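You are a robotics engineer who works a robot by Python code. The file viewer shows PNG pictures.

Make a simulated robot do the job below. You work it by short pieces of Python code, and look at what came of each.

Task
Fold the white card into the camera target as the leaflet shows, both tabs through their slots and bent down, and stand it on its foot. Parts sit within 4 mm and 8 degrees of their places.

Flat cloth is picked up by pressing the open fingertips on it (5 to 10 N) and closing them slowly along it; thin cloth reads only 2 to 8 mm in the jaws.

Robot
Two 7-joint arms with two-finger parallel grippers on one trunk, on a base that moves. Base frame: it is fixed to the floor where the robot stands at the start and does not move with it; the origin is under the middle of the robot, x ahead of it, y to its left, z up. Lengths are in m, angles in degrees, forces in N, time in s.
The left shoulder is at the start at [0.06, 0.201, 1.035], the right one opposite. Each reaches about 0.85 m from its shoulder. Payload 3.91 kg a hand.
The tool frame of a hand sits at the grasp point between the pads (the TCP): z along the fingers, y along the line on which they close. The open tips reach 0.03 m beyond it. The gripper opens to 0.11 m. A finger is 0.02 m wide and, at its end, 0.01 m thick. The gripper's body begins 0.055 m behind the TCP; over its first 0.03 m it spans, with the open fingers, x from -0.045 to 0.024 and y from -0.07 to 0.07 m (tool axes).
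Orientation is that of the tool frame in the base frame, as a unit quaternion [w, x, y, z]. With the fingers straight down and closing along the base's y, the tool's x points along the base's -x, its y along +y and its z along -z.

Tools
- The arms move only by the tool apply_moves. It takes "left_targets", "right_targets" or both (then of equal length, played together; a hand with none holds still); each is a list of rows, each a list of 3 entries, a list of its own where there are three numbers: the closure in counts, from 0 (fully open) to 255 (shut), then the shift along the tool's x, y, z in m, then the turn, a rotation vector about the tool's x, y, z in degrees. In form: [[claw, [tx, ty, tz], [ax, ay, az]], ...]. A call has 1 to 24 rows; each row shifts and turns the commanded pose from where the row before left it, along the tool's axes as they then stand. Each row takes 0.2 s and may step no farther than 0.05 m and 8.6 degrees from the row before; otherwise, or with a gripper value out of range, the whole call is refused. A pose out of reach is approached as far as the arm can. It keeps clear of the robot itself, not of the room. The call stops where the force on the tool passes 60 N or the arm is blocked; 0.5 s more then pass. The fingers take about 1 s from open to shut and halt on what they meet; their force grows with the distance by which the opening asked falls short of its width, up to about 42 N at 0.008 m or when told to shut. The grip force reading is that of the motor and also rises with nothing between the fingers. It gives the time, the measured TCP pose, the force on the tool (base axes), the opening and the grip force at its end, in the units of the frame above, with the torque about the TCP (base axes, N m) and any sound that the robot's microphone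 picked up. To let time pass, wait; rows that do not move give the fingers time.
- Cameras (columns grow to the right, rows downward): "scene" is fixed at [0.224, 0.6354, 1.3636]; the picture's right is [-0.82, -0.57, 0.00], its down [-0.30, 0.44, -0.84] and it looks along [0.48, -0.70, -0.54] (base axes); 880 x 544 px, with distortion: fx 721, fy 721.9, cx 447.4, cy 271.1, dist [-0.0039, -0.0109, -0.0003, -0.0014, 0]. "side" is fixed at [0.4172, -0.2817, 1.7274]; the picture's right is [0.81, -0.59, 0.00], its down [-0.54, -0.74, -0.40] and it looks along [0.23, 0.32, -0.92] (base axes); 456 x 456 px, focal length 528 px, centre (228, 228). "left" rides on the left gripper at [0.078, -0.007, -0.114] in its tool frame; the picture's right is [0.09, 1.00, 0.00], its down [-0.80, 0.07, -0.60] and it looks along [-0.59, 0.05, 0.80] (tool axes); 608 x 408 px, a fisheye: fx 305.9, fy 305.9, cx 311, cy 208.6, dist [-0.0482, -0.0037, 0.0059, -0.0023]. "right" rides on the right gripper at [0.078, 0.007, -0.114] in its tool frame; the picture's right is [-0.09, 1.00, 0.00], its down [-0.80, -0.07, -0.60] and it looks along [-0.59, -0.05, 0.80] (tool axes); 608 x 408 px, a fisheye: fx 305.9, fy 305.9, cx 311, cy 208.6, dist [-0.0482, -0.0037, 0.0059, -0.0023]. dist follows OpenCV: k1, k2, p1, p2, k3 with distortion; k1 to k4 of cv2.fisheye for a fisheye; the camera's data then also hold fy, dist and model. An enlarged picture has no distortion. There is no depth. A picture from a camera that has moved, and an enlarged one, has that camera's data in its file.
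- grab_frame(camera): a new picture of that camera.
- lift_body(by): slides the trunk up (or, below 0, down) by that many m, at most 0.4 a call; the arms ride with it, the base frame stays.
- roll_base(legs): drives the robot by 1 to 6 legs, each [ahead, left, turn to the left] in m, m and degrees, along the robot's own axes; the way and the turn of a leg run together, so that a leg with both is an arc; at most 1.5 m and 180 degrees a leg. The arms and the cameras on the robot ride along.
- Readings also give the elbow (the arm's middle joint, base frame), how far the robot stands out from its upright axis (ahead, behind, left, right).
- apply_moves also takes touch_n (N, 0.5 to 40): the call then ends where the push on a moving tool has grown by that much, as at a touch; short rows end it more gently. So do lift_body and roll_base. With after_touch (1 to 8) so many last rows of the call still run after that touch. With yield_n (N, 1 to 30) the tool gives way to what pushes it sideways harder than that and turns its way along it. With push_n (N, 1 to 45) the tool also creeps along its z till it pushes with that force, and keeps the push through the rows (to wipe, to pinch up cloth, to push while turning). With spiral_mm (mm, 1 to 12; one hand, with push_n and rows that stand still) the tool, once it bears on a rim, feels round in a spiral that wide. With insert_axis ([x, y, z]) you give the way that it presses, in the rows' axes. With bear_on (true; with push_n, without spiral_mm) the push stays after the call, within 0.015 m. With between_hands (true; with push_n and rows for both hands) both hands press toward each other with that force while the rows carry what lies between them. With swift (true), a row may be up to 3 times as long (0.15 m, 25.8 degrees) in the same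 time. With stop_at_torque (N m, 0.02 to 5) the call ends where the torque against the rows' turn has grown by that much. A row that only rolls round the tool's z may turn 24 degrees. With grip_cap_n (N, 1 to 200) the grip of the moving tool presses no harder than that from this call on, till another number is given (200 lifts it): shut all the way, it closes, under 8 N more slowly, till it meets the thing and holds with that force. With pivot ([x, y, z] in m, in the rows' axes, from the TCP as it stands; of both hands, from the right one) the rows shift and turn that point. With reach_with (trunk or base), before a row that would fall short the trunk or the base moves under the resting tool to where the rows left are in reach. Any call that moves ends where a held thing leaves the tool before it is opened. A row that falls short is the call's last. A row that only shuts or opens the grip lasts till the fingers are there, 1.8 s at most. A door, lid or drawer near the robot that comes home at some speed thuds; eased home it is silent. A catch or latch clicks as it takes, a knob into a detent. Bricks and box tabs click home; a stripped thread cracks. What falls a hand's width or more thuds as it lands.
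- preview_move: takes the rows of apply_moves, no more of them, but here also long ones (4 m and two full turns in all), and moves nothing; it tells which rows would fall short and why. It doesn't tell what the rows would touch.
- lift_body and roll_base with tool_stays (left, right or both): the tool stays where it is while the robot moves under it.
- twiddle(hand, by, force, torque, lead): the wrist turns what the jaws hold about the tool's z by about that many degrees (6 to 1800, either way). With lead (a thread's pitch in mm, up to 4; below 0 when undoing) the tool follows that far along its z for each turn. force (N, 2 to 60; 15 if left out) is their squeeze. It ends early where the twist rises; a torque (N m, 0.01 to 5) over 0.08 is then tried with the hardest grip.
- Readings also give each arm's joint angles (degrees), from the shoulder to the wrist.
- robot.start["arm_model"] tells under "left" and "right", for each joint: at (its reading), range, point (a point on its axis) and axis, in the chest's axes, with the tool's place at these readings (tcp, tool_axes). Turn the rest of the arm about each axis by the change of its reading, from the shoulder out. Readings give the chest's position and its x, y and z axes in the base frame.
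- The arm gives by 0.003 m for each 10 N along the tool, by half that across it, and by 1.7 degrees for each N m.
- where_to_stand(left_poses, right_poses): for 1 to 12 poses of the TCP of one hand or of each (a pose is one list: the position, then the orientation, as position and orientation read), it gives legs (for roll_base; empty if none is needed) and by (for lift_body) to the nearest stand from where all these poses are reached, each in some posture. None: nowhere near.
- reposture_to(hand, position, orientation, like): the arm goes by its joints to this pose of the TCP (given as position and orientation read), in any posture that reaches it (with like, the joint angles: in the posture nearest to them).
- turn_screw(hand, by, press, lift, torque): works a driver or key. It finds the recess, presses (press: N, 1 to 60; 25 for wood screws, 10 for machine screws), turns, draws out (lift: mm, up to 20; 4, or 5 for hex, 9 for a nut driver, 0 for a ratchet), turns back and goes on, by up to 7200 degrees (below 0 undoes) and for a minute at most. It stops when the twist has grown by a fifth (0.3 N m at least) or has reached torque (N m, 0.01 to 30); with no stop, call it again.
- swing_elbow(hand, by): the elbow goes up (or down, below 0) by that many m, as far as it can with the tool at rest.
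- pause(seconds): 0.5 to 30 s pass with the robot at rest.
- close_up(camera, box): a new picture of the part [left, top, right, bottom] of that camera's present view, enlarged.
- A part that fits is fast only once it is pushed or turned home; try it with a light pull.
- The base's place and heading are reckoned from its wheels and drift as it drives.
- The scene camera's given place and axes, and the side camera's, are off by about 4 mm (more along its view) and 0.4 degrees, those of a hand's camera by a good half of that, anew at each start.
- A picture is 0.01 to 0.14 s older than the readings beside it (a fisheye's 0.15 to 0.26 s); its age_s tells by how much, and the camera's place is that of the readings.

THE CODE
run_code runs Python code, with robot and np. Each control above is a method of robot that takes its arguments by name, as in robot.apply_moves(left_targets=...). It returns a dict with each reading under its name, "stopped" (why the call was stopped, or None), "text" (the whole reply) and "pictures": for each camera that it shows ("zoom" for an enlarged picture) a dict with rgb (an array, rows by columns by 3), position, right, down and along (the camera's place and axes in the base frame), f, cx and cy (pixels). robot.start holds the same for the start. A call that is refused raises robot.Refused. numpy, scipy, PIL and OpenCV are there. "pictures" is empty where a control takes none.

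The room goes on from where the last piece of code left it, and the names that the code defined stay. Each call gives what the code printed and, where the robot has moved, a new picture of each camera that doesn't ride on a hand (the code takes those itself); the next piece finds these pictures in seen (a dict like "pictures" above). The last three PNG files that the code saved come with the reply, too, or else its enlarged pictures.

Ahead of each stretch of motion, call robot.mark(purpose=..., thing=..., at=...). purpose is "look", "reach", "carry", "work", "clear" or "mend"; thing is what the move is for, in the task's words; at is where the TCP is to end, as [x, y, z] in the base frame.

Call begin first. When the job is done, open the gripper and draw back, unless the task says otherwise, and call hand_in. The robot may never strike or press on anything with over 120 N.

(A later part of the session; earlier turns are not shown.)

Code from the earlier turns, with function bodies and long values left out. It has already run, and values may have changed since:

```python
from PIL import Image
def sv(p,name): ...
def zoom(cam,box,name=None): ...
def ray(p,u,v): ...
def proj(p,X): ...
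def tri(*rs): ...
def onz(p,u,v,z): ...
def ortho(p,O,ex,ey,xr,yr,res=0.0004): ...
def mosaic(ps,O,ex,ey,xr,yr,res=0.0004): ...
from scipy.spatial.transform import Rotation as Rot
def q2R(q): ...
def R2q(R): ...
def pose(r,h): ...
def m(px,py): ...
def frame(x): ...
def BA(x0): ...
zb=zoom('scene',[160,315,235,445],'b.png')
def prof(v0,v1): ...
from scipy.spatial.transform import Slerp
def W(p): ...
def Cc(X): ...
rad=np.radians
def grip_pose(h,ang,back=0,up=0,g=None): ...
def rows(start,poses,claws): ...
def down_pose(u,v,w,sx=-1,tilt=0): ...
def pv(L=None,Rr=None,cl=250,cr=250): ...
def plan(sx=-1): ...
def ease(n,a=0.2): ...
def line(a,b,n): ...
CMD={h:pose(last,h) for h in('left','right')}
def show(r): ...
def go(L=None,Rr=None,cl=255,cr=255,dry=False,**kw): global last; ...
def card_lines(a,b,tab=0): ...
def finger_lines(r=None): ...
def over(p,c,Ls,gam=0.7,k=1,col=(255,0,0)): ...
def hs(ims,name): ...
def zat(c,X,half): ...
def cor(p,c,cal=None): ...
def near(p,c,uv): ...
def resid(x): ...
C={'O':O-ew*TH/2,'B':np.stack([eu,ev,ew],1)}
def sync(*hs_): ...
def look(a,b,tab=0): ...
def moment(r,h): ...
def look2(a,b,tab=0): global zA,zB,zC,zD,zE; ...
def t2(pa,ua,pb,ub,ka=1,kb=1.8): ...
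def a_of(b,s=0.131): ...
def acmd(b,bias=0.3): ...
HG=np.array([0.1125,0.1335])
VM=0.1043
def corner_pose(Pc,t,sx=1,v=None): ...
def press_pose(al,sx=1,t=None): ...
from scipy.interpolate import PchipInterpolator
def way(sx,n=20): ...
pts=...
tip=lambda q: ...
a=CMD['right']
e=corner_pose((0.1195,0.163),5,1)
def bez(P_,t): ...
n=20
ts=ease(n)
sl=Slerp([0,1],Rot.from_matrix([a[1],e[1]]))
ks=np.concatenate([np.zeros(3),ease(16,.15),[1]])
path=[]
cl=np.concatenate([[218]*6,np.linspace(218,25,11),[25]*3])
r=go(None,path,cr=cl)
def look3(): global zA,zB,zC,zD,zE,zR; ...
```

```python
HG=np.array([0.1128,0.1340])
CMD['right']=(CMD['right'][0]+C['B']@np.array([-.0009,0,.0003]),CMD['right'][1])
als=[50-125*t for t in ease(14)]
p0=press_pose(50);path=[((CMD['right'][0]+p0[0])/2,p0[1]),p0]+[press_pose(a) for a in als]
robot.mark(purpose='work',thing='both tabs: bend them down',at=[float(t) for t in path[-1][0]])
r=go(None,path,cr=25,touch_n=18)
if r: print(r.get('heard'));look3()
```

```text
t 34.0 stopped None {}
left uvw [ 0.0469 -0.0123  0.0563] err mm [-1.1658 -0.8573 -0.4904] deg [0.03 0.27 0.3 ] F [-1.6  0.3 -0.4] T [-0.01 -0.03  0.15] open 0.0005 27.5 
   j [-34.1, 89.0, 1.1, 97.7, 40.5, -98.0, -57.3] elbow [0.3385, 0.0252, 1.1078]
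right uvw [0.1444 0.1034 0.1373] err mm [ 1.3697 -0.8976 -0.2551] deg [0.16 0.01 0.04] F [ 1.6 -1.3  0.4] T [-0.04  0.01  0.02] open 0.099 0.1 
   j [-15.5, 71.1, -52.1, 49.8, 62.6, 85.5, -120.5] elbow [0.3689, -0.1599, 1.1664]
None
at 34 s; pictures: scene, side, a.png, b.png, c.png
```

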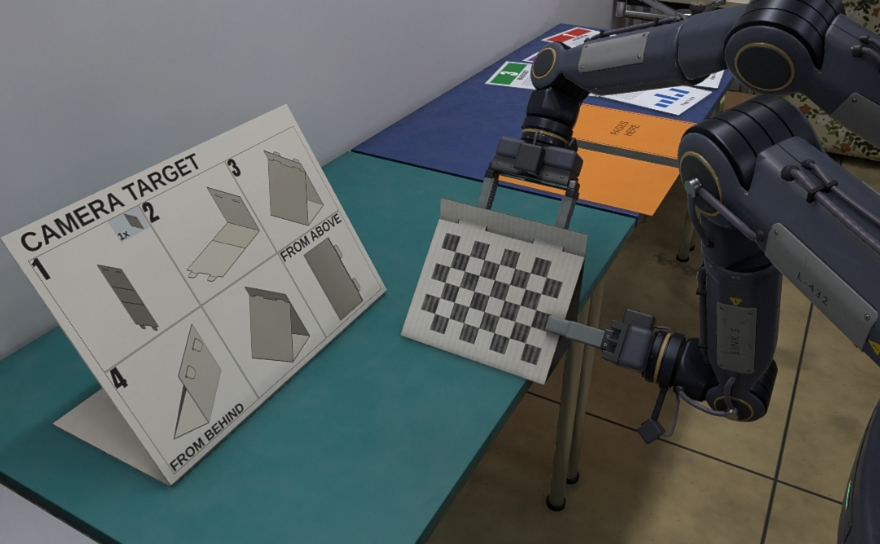

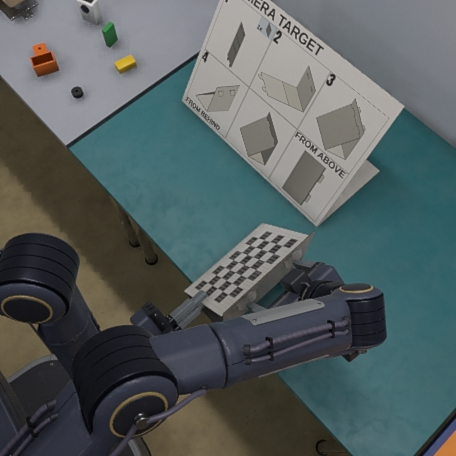

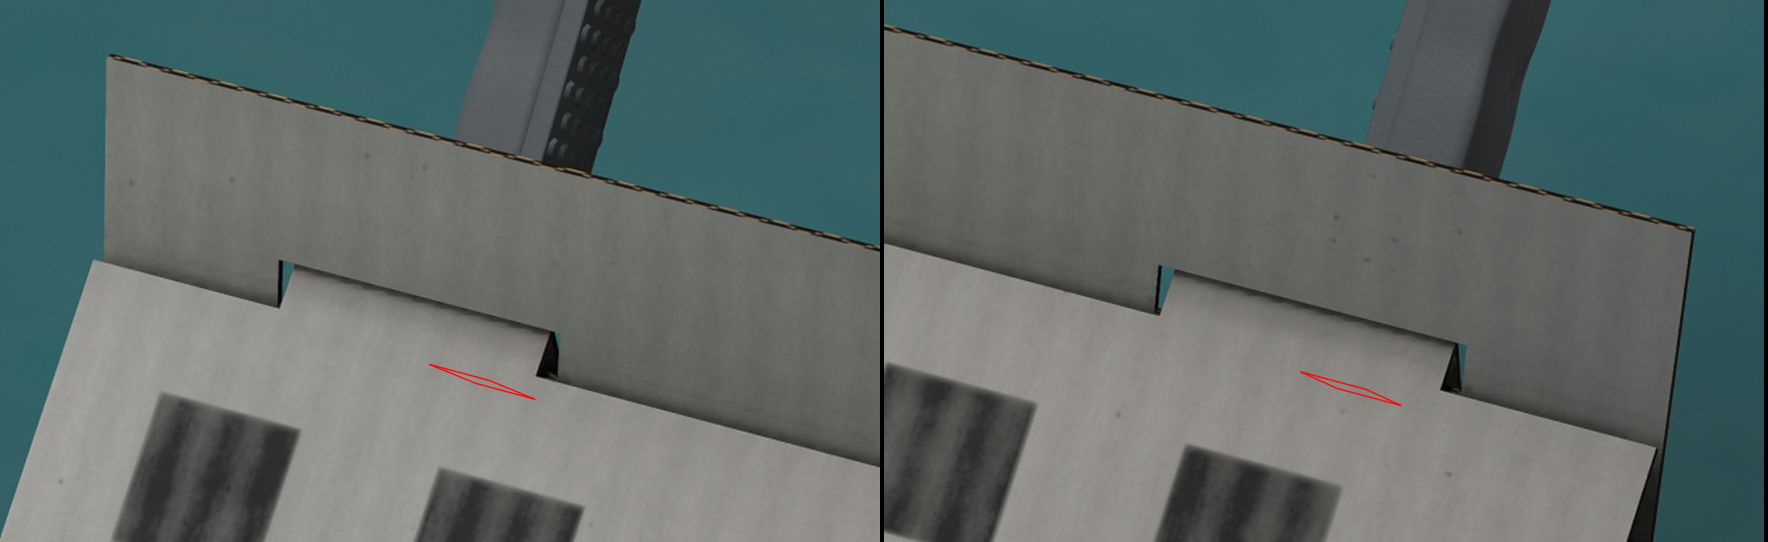

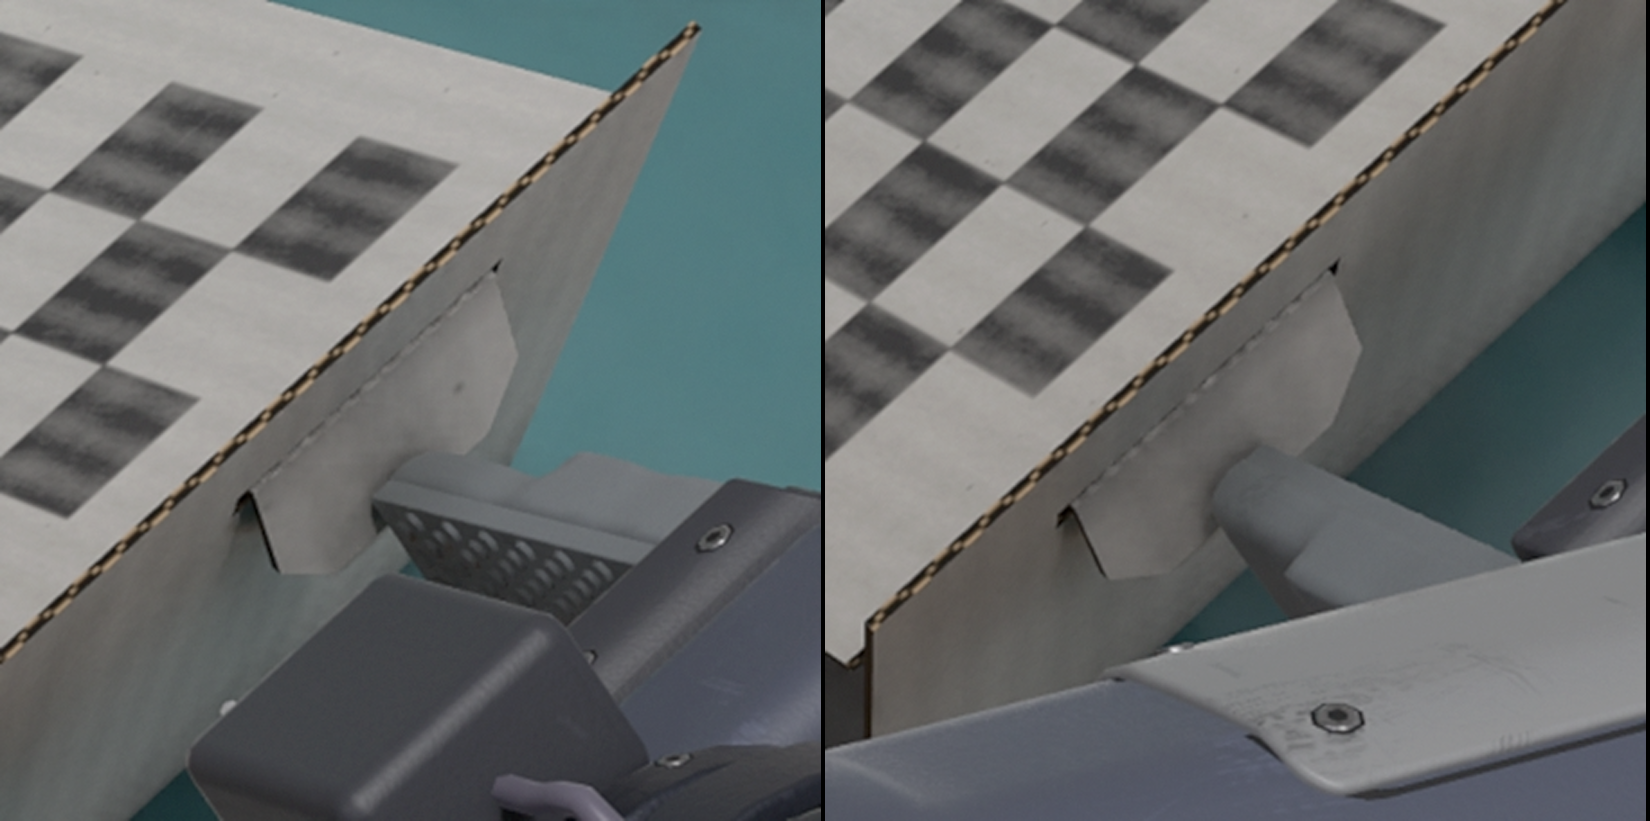

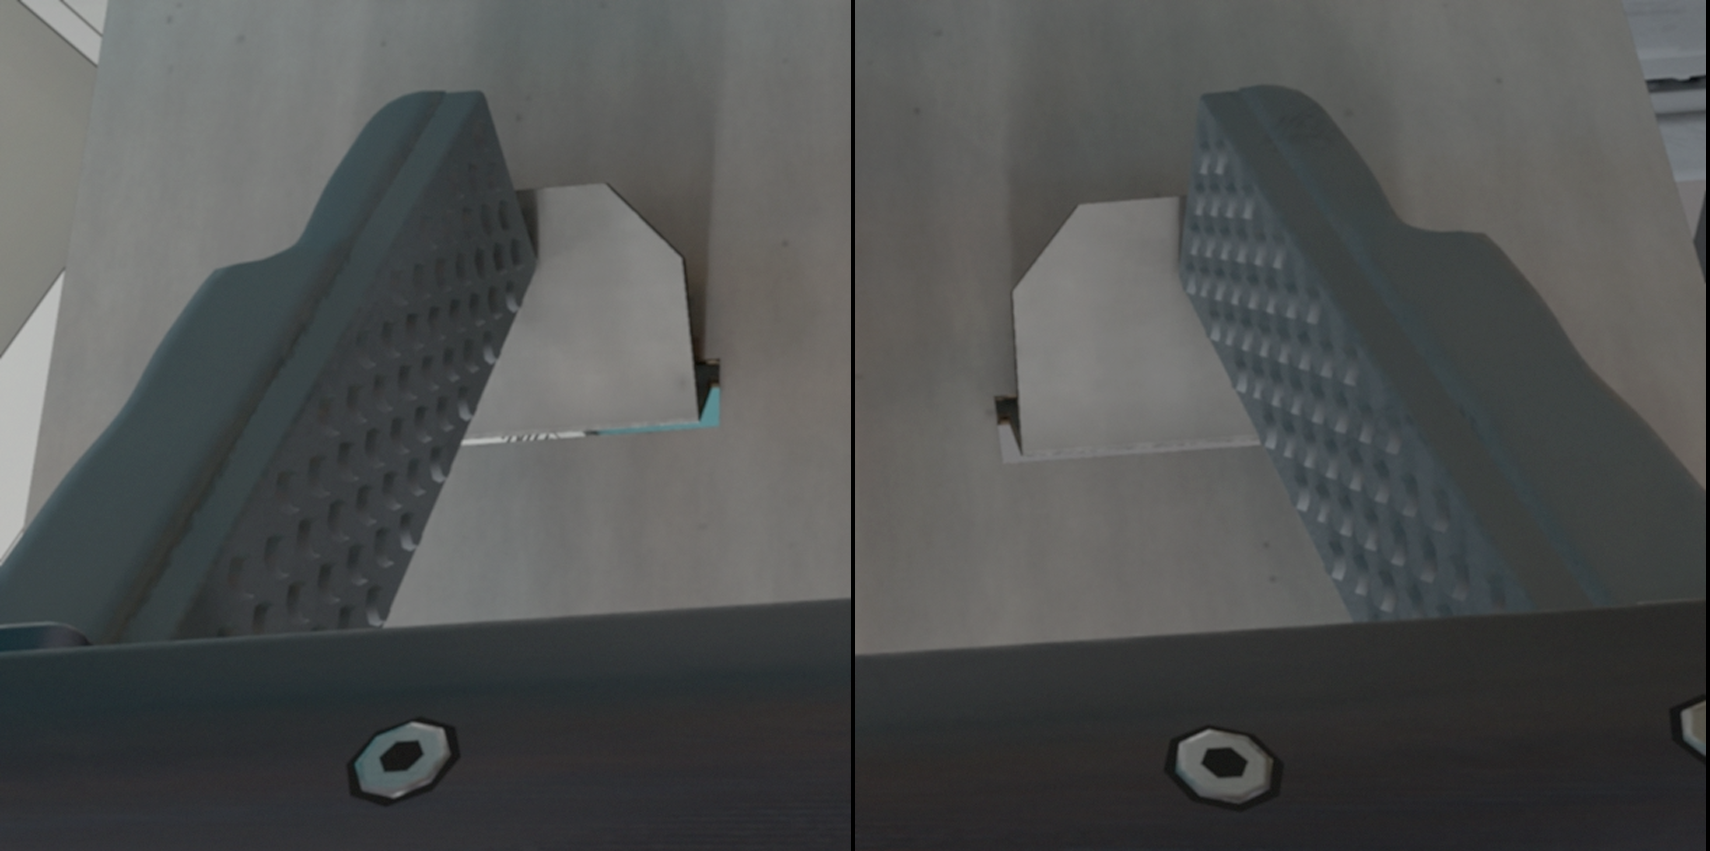

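```python
def t3(pa,ua,pb,ub,ka=1.4,kb=1.8):
    X,e=tri(ray(cor(pa,'right'),(ua[0]+.5)/ka-.5,(ua[1]+.5)/ka-.5),ray(cor(pb,'side'),(ub[0]+.5)/kb-.5,(ub[1]+.5)/kb-.5));return Cc(X)*1000,e[0]*1000
def tabang(pr_,ps,R_,S_):
    X=[t3(pr_,a,ps,b) for a,b in zip(R_,S_)]
    for x in X: print('  ',np.round(x[0],1),round(x[1],1))
    for x in X[:-1]:
        d=x[0]-X[-1][0];print(' len',round(np.hypot(d[0],d[2]),1),'ang',round(np.degrees(np.arctan2(d[2],d[0])),1))
tabang(zR[0],zC,[(606,182),(683,258),(699,421)],[(329,574),(279,573),(251,492)])
tabang(zR[1],zD,[(225,204),(159,291),(167,454)],[(503,424),(536,347),(510,277)])
# leaflet: fit the tab angle from the FROM BEHIND picture with a projective camera
from scipy.optimize import least_squares
zb2=zoom('scene',[172,320,228,385]);Image.fromarray(zb2['rgb']).resize((1760,1084),Image.BICUBIC).save('a.png');print(zb2['f'],zb['f'])
```

```text
[120.8 146.8 111.2] 0.1
   [118.1 139.7 118.9] 0.3
   [111.6 139.6 134. ] 0.3
 len 24.7 ang -68.0
 len 16.5 ang -66.7
   [120.9  62.3 110.8] 0.4
   [118.3  69.5 118.5] 0.5
   [113.   69.6 133.9] 0.3
 len 24.4 ang -71.0
 len 16.2 ang -71.0
6021.0 3006.7
at 34 s; pictures: a.png
```

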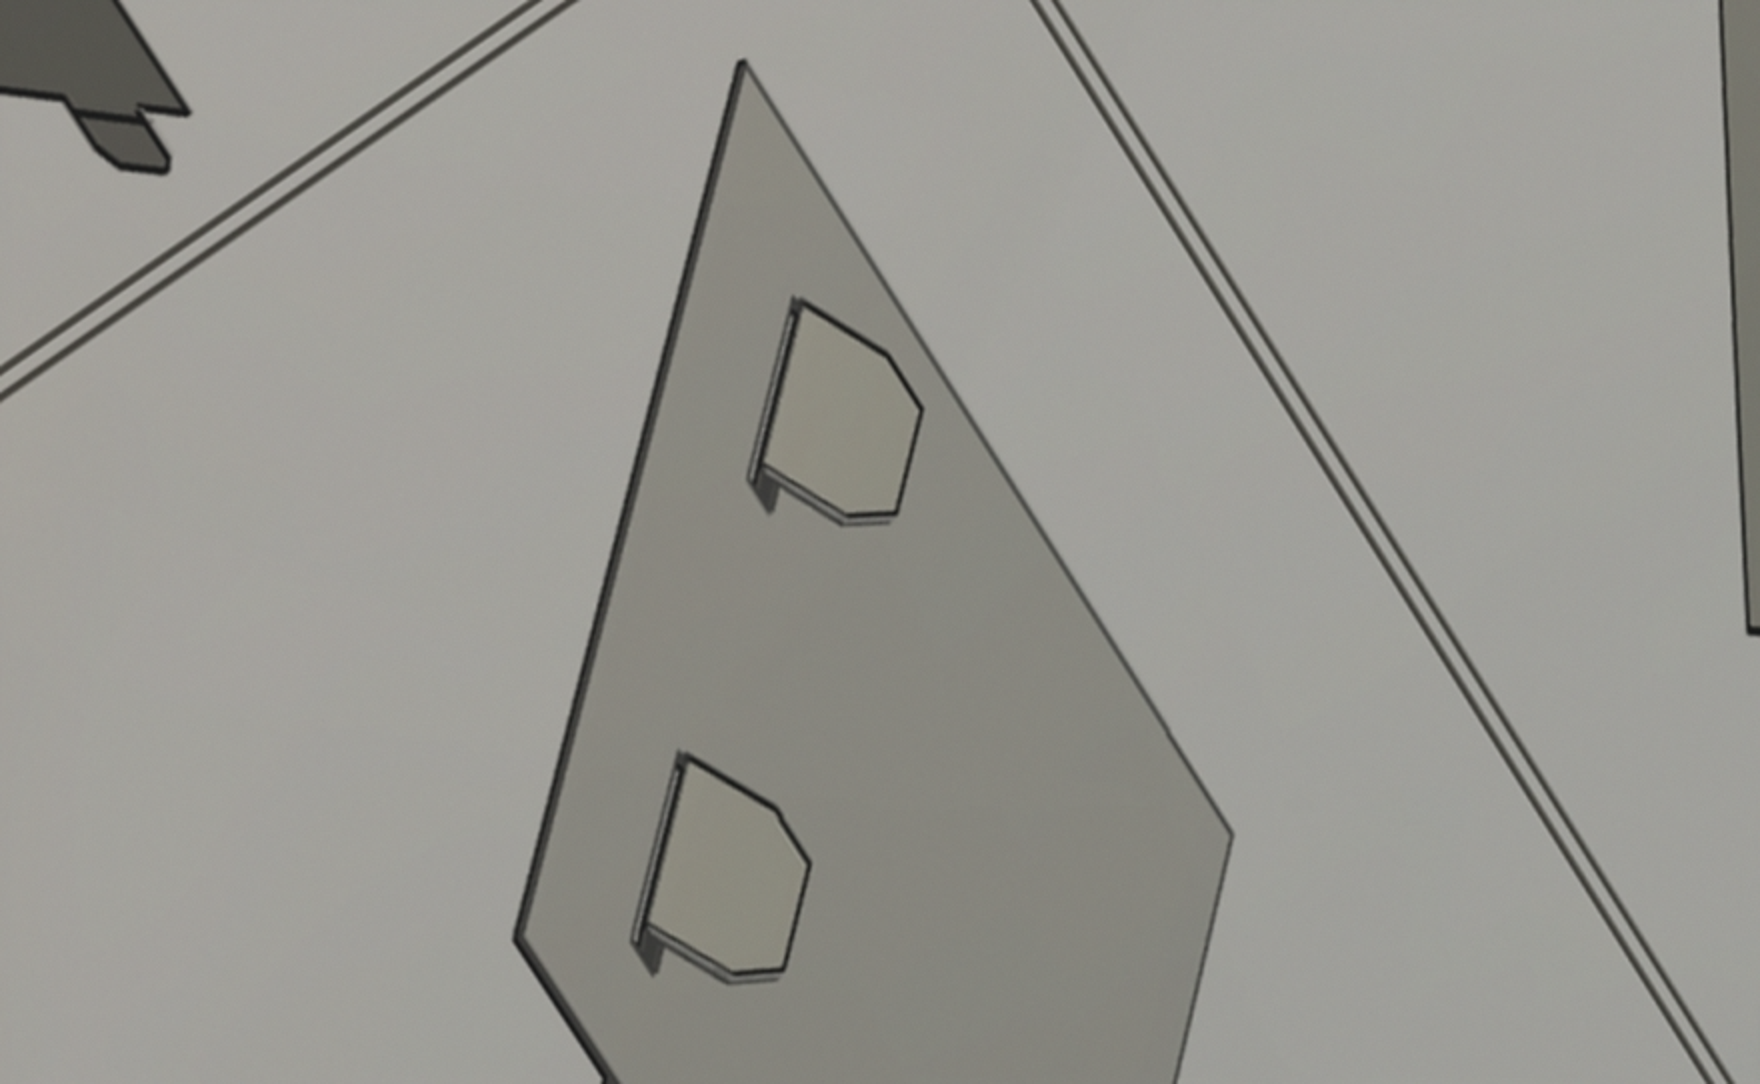

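```python
def shifted(q,du=0,dv=0,dw=0,yaw=0):
    Rz=Rot.from_rotvec([0,0,rad(yaw)]).as_matrix();return q[0]+C['B']@np.array([du,dv,dw]),Rz@q[1]
PB=press_pose(-75)
path=[shifted(PB,-.0012,yaw=.3),shifted(PB,-.002,yaw=.55),shifted(PB,-.0021,yaw=.55)]+[shifted(PB,d,0,d*.3,yaw=.55) for d in(.001,.005,.009,.011)]
r=go(None,path,cr=25)
if r: print(r.get('heard'));look3()
```

```text
t 35.7 stopped None {}
left uvw [ 0.0472 -0.0122  0.0564] err mm [-0.8568 -0.7899 -0.3904] deg [ 0.01  0.46 -0.03] F [-0.1 -1.2 -0.7] T [-0.04 -0.03  0.01] open 0.0005 27.1 
   j [-34.1, 88.9, 0.9, 97.8, 40.3, -97.9, -57.3] elbow [0.3385, 0.0252, 1.1078]
right uvw [0.1555 0.1038 0.1407] err mm [ 1.4775 -0.479  -0.1551] deg [ 0.13  0.2  -0.08] F [ 0.6 -0.2  0.3] T [ 0.01  0.04 -0.01] open 0.099 0.1 
   j [-14.0, 70.8, -51.9, 48.3, 61.8, 86.9, -120.7] elbow [0.3696, -0.1679, 1.1663]
None
at 36 s; pictures: scene, side, a.png, b.png, c.png
```

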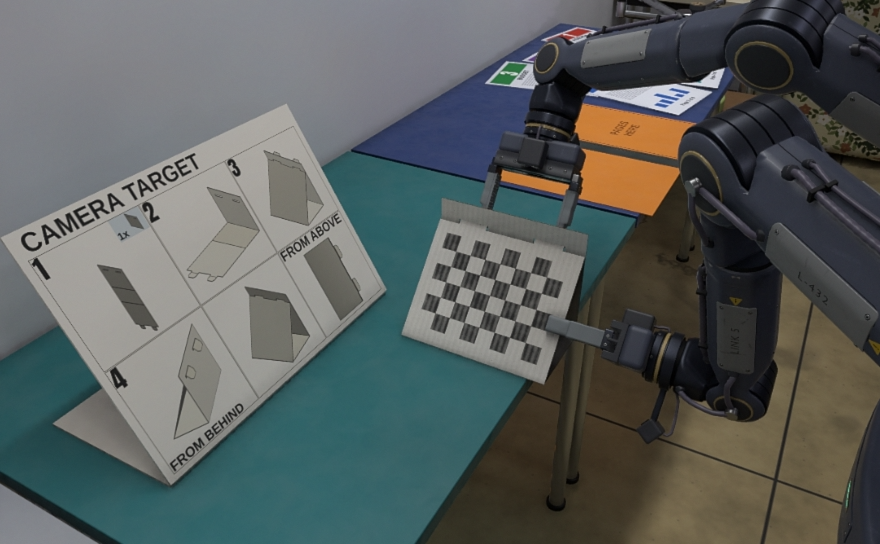

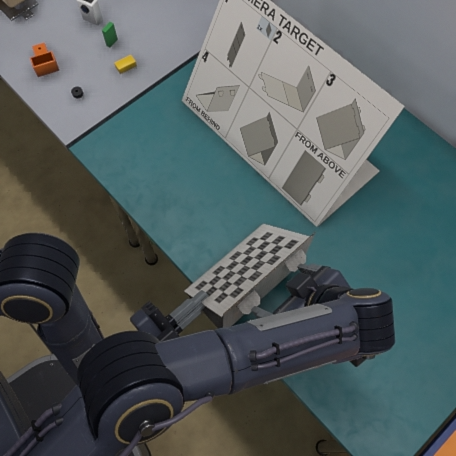

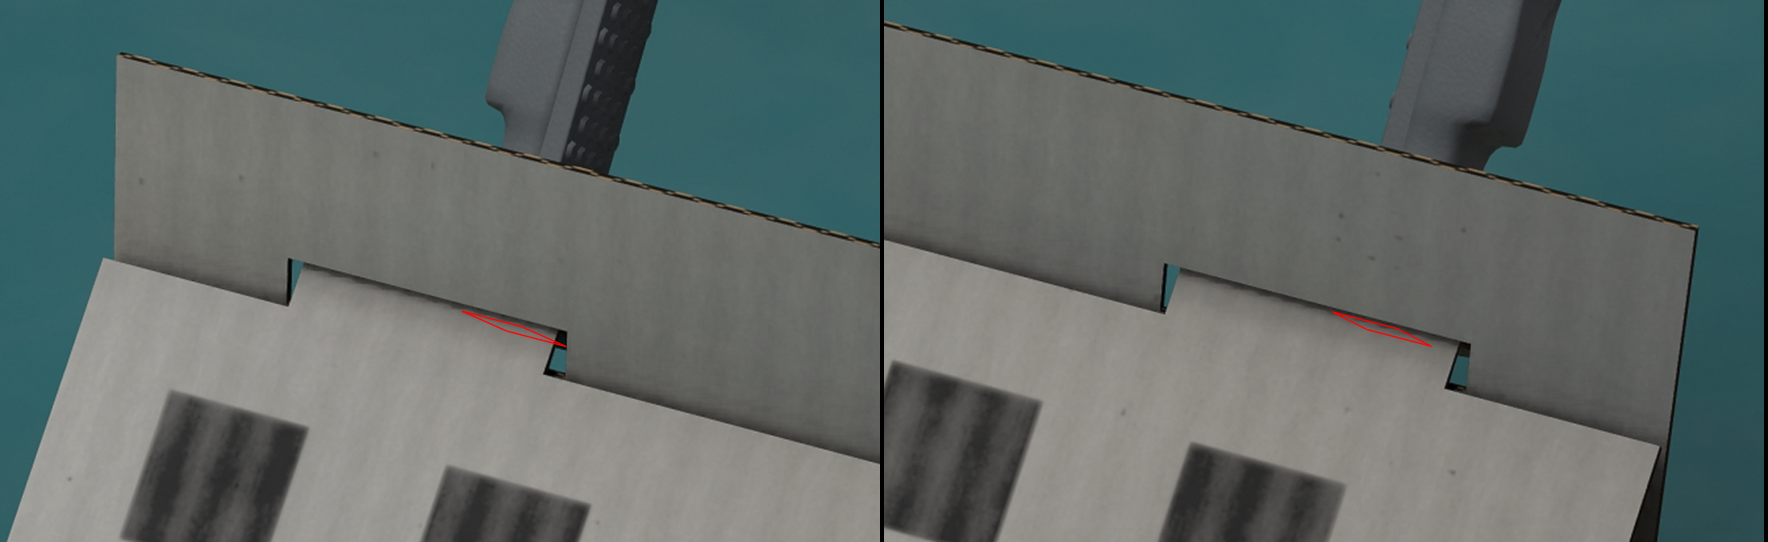

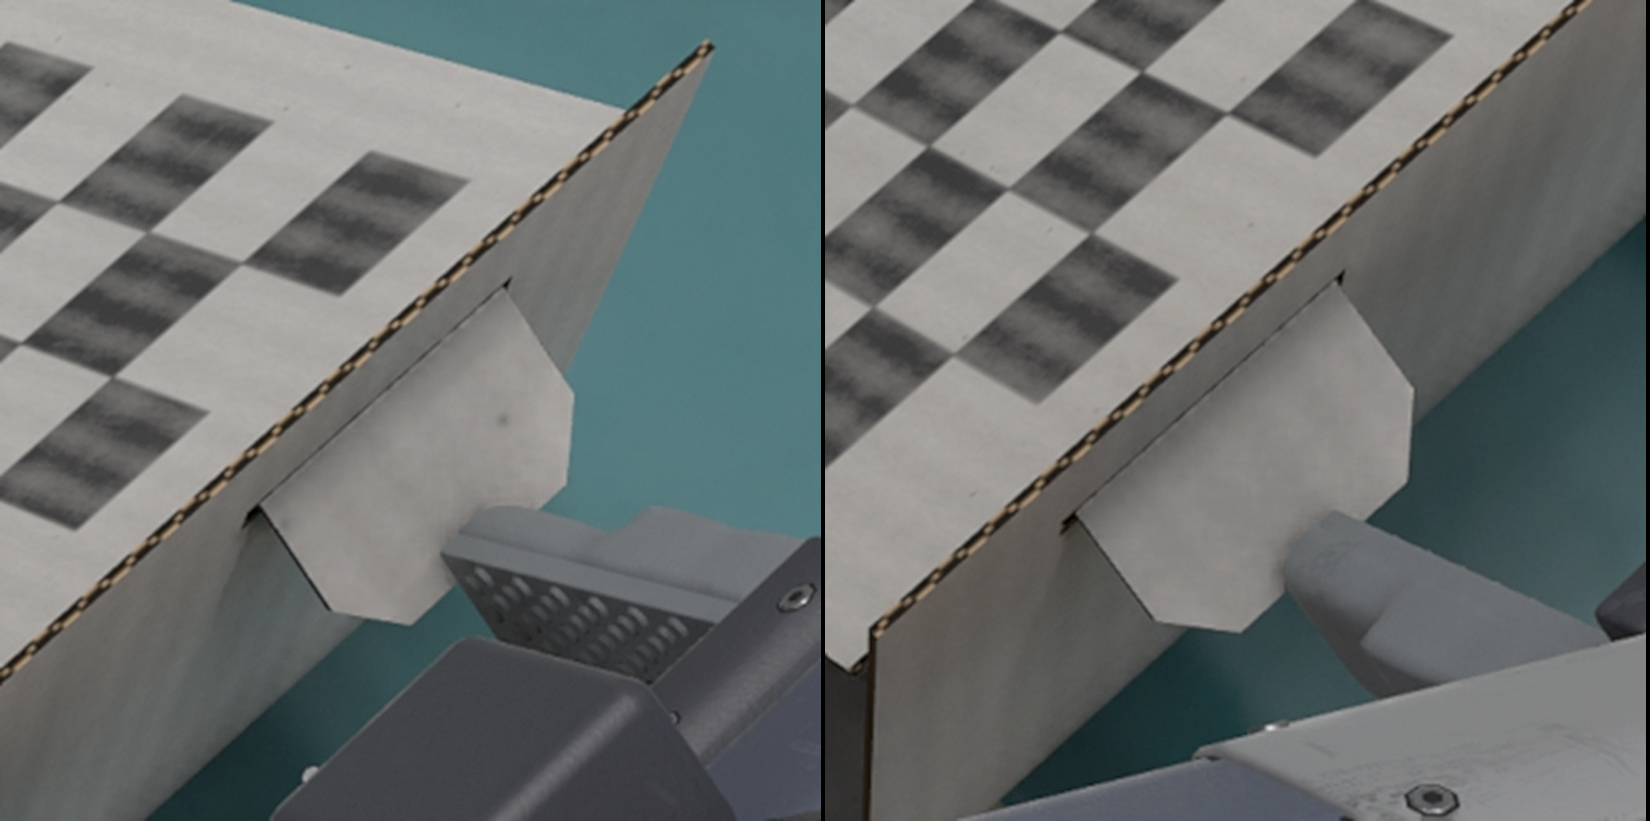

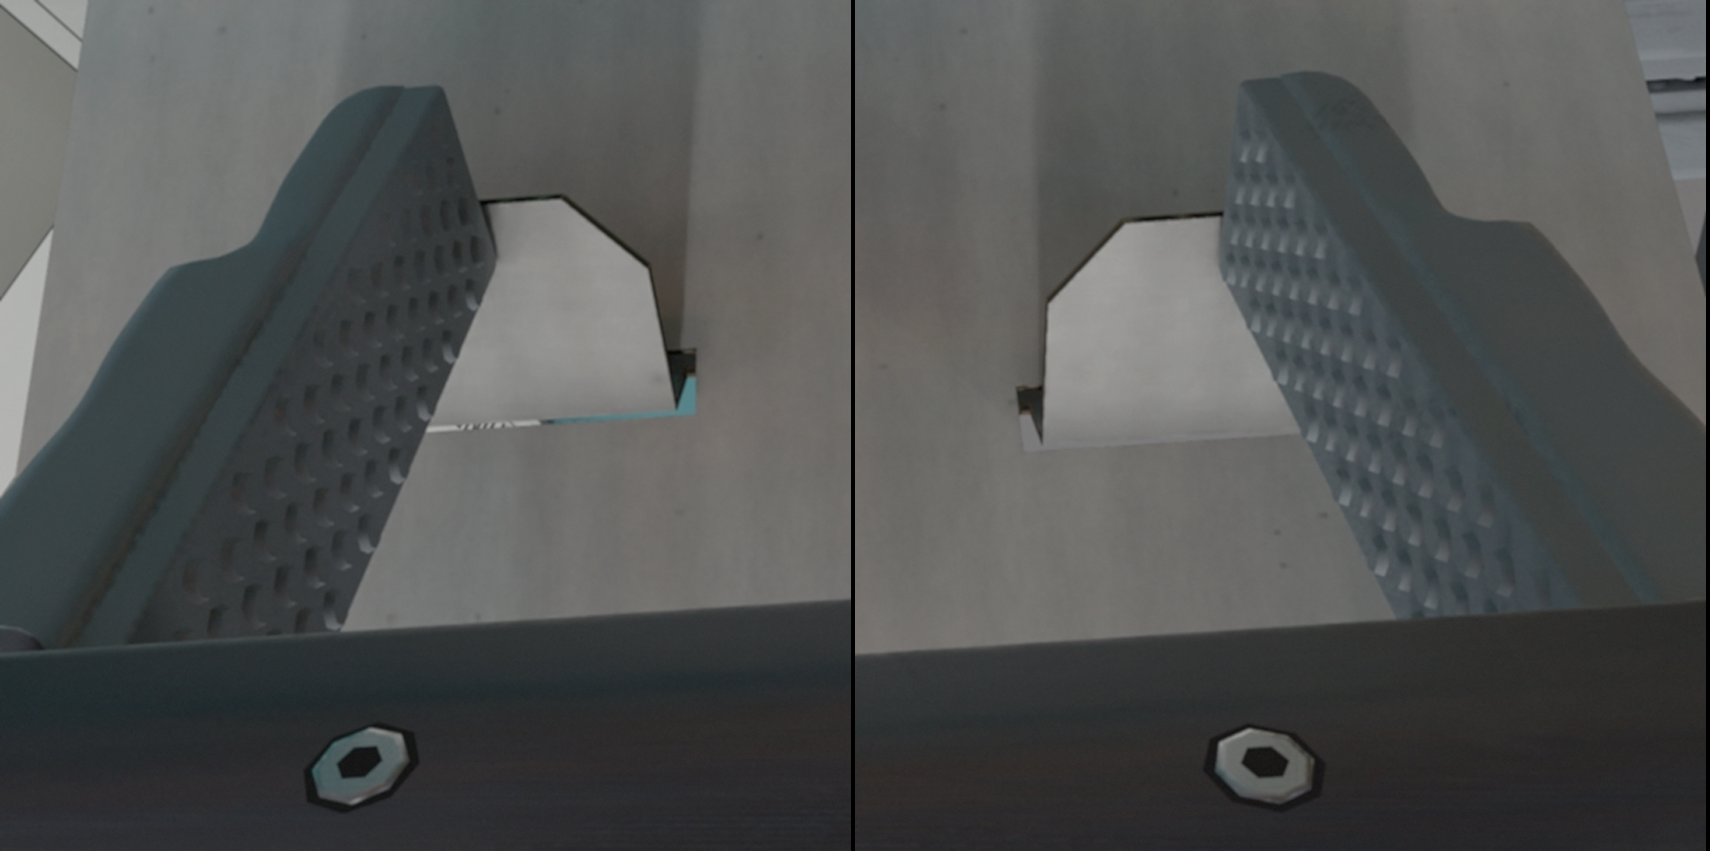

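```python
tabang(zR[0],zC,[(561,198),(649,268),(676,410)],[(412,625),(332,610),(262,506)])
tabang(zR[1],zD,[(270,222),(194,303),(189,444)],[(583,481),(589,389),(516,284)])
print('finger corner far',t3(zR[0],(497,257),zC,(441,550)),'near',t3(zR[1],(366,275),zD,(500,510)))
for l in finger_lines()[2:]: print([np.round(Cc(q)*1000,1) for q in l[:2]])
hs([robot.grab_frame(camera='left')['pictures']['left']['rgb']],'a.png')
```

```text
[132.9 147.3 117.4] 0.2
   [126.2 140.2 122.5] 0.1
   [113.6 140.  133.4] 0.2
 len 25.1 ang -39.6
 len 16.6 ang -40.8
   [133.3  62.7 118. ] 0.5
   [126.7  69.5 123.1] 0.5
   [114.   69.5 133.6] 0.4
 len 24.8 ang -38.9
 len 16.5 ang -39.5
finger corner far (array([129.3382, 154.8438, 121.5925]), 0.4) near (array([129.9024,  52.8596, 122.565 ]), 0.0)
[array([130.5, 153.6, 122.2]), array([145.9, 153.7, 111.4])]
[array([131.3,  53.8, 122. ]), array([146.7,  53.9, 111.2])]
at 36 s; pictures: a.png
```

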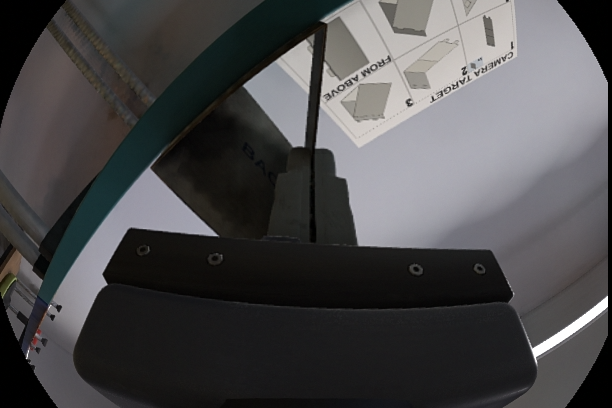

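```python
path=[shifted(PB,d,0,max(d,-.002)*.3,yaw=.55+max(0,-d)/.0065*.35) for d in(.009,.005,.001,-.002,-.0045,-.006,-.0066)]
robot.mark(purpose='work',thing='both tabs: press them flat against the BACK',at=[float(t) for t in path[-1][0]])
r=go(None,path,cr=25,touch_n=7)
if r: print(r.get('heard'));look3()
```

```text
t 37.3 stopped None {}
left uvw [ 0.0464 -0.0123  0.0563] err mm [-1.5742 -0.9141 -0.4904] deg [0.   0.2  0.23] F [-1.8 -0.  -0.6] T [-0.02 -0.07  0.29] open 0.0005 28.2 
   j [-34.1, 89.0, 1.1, 97.6, 40.6, -98.1, -57.2] elbow [0.3385, 0.0252, 1.1078]
right uvw [0.1379 0.1037 0.1359] err mm [ 1.4641 -0.6027 -1.0551] deg [-0.01  0.12 -0.05] F [ 1.2 -0.5  0. ] T [-0.   -0.01 -0.05] open 0.099 0.0 
   j [-15.6, 71.3, -51.2, 49.4, 61.7, 85.4, -120.3] elbow [0.3687, -0.1547, 1.1641]
None
at 37 s; pictures: scene, side, a.png, b.png, c.png
```

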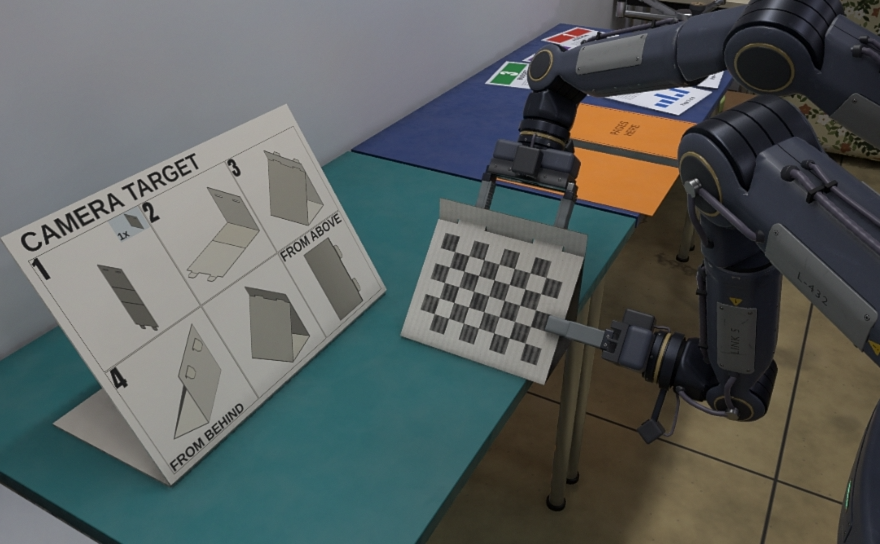

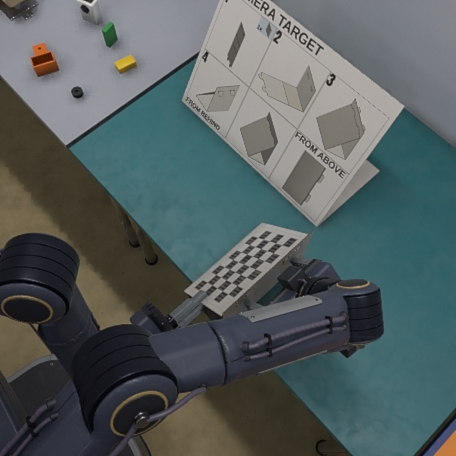

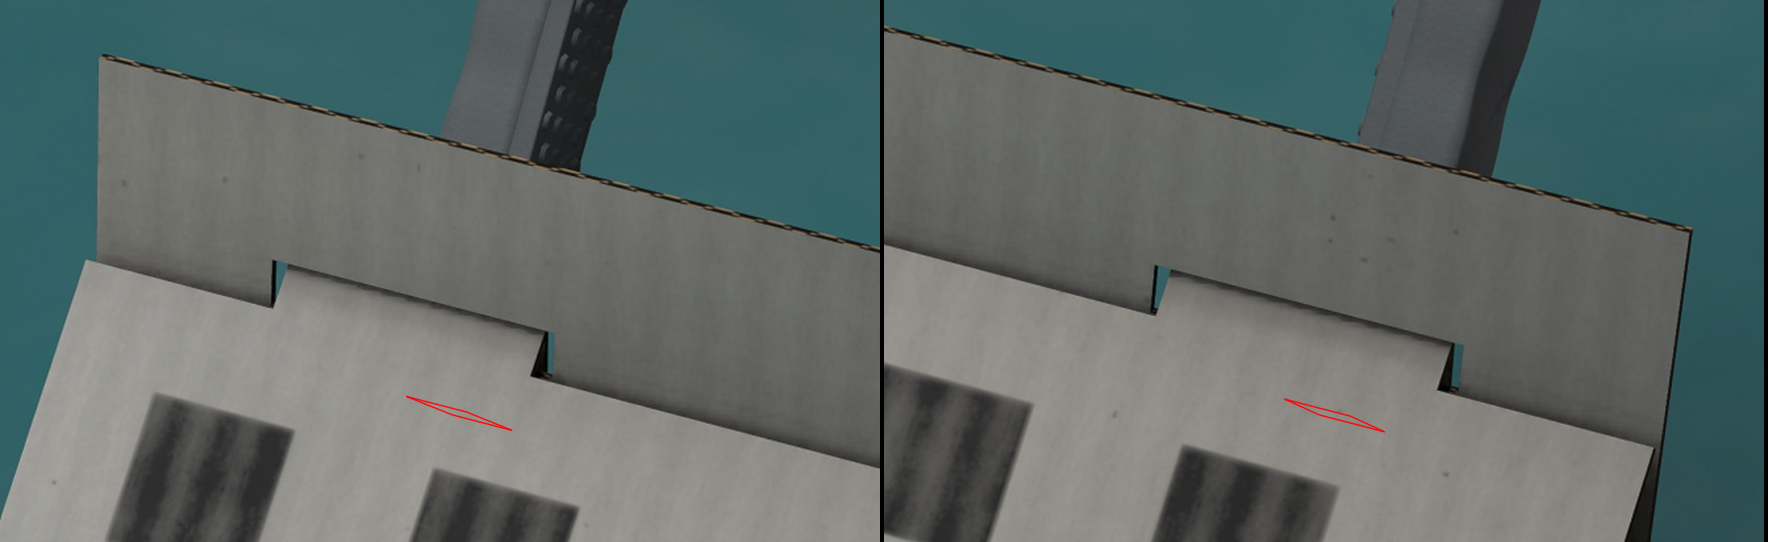

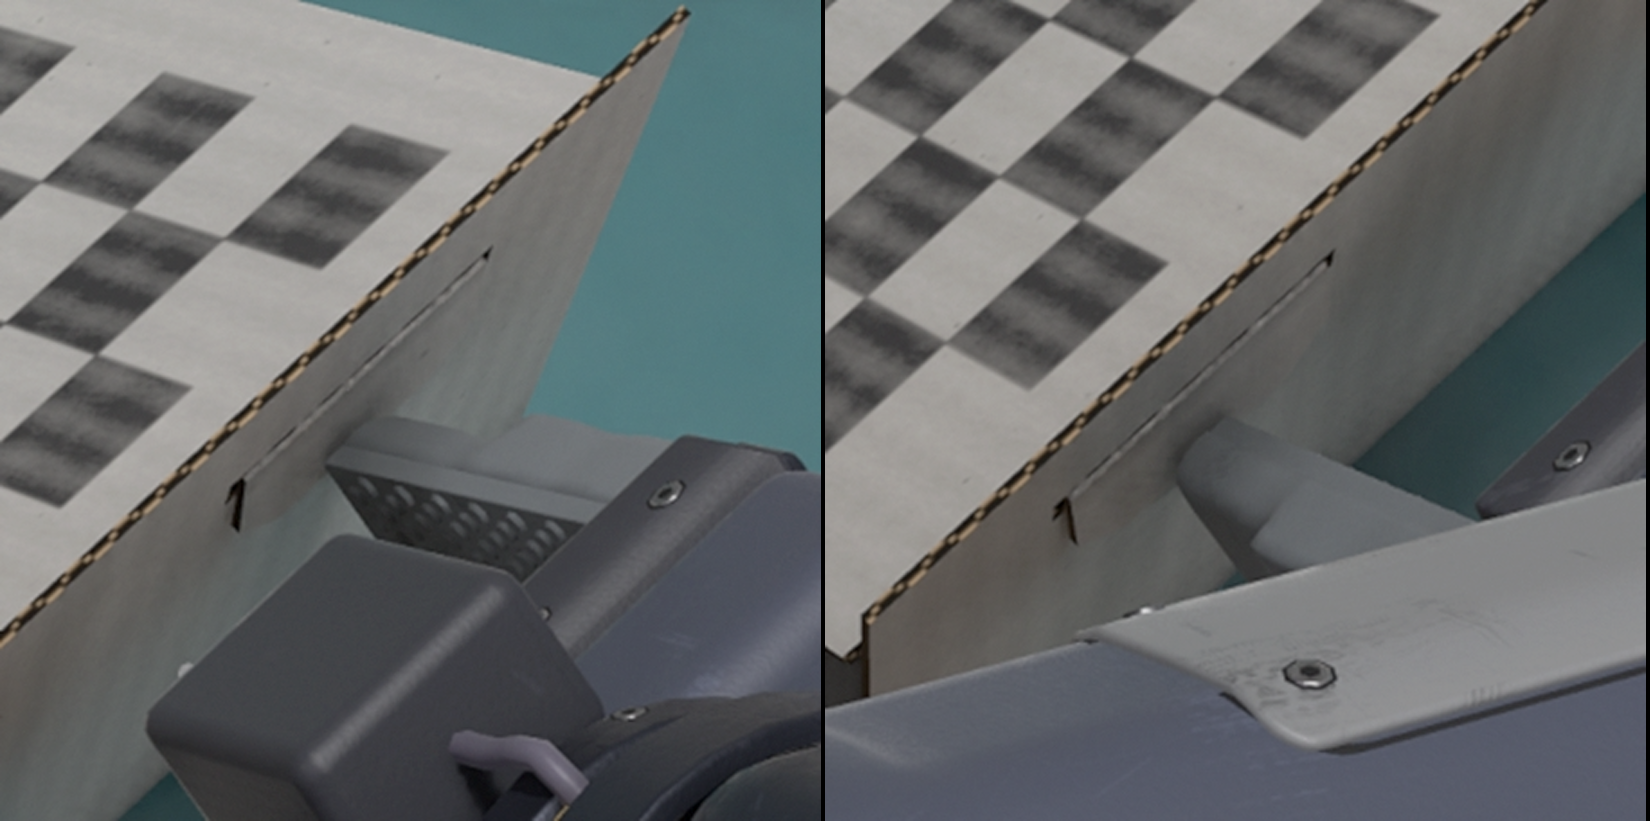

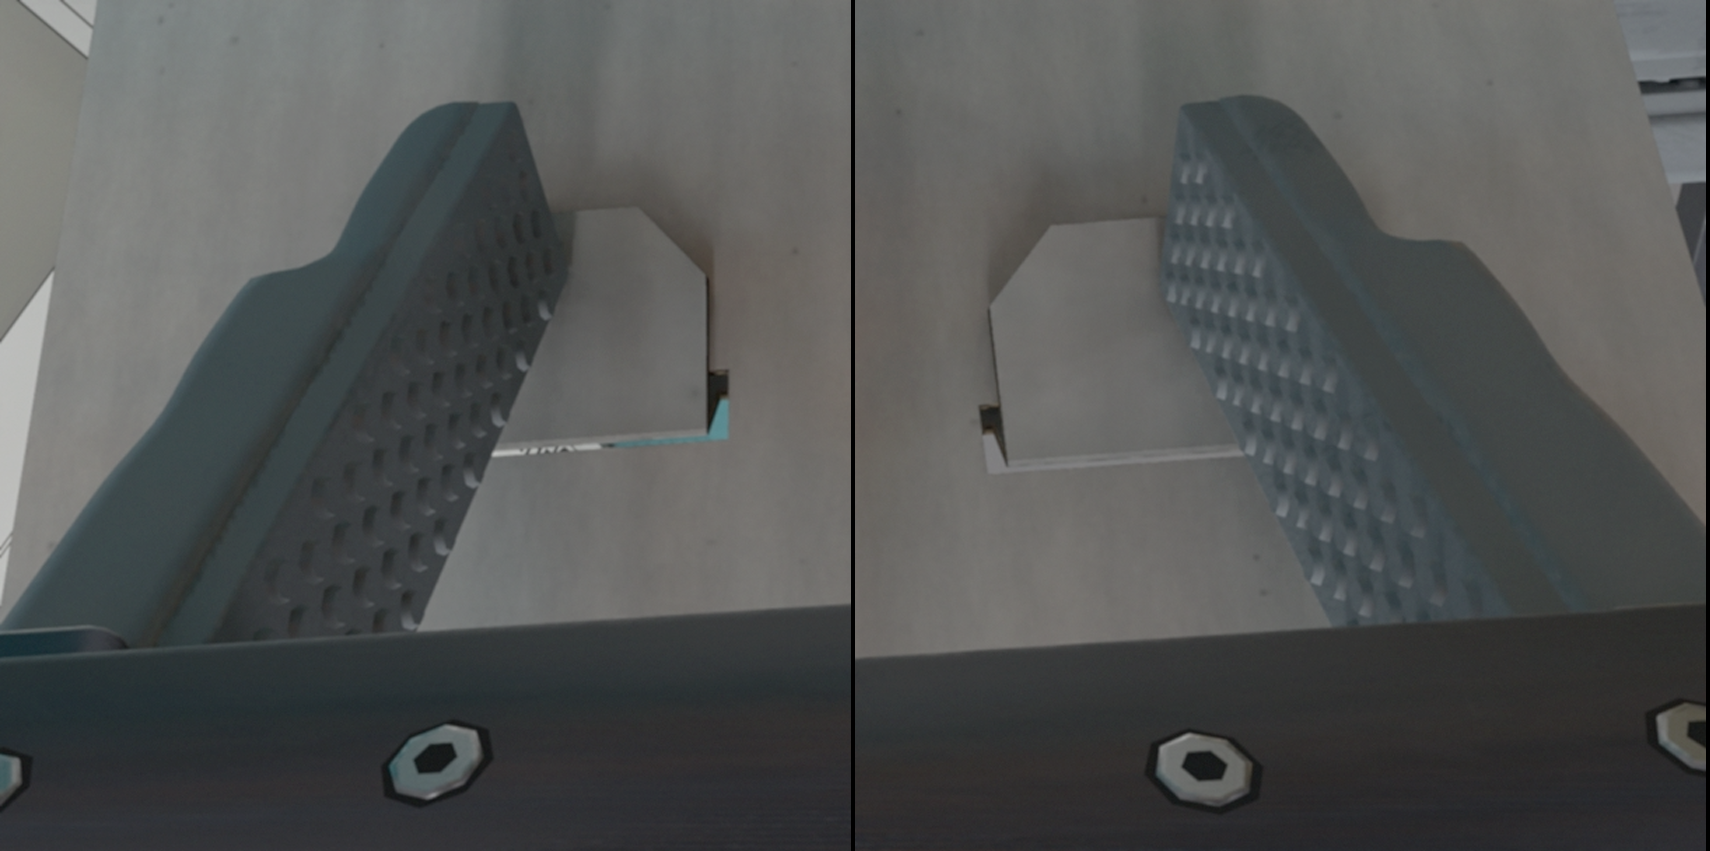

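```python
tabang(zR[0],zC,[(706,273),(707,429)],[(241,531),(246,485)])
tabang(zR[1],zD,[(136,305),(155,460)],[(480,311),(504,266)])
r=go(None,[shifted(PB,d,0,-.0006,yaw=1.0) for d in(-.0078,-.0088)]+[shifted(PB,-.0088,0,-.0006,yaw=1.0)]*12,cr=25)
print(r.get('heard'));look3();Image.open('b.png').save('p.png')
robot.mark(purpose='clear',thing='both tabs',at=[float(t) for t in shifted(PB,.02,0,.008)[0]])
r=go(None,[shifted(PB,-.0088+.0288*t,0,-.0006+.0086*t*t,yaw=1-t*.5) for t in ease(6)],cr=25)
print(r.get('heard'));look3();Image.open('p.png').save('a.png')
```

```text
[111.2 140.3 118.2] 0.4
   [110.7 139.8 134.5] 0.1
 len 16.4 ang -88.1
   [110.2  68.9 116.7] 0.2
   [111.7  69.8 134.2] 0.4
 len 17.6 ang -94.9
t 40.3 stopped None {}
left uvw [ 0.0465 -0.0122  0.0564] err mm [-1.5635 -0.8147 -0.3904] deg [ 0.05 -0.06  0.64] F [-1.7 -0.9 -0.3] T [-0.06 -0.14  0.3 ] open 0.0005 27.3 
   j [-34.1, 89.0, 1.2, 97.5, 40.8, -98.2, -57.2] elbow [0.3385, 0.0252, 1.1078]
right uvw [0.1361 0.1035 0.1362] err mm [ 1.8317 -0.8086 -0.7551] deg [ 0.17 -0.06 -0.12] F [ 2.7  0.  -0.5] T [-0.02 -0.05 -0.03] open 0.099 0.0 
   j [-15.9, 71.2, -51.1, 49.6, 61.6, 85.2, -120.2] elbow [0.369, -0.1553, 1.1676]
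None
t 41.9 stopped None {}
left uvw [ 0.0471 -0.0123  0.0564] err mm [-0.9669 -0.8786 -0.3904] deg [ 0.08  0.42 -0.06] F [-0.2  0.1 -0.2] T [-0.02  0.   -0.01] open 0.0005 27.5 
   j [-34.1, 88.9, 0.9, 97.8, 40.3, -98.0, -57.2] elbow [0.3389, 0.0217, 1.1067]
right uvw [0.1635 0.1029 0.1447] err mm [ 0.4213 -1.431  -0.8551] deg [-0.02  0.2   0.02] F [-0.1 -1.3 -0.3] T [-0.02 -0.02  0.01] open 0.099 0.1 
   j [-12.8, 70.1, -50.9, 47.6, 60.5, 87.5, -120.6] elbow [0.3718, -0.1745, 1.169]
None
at 42 s; pictures: scene, side, b.png, c.png, a.png
```

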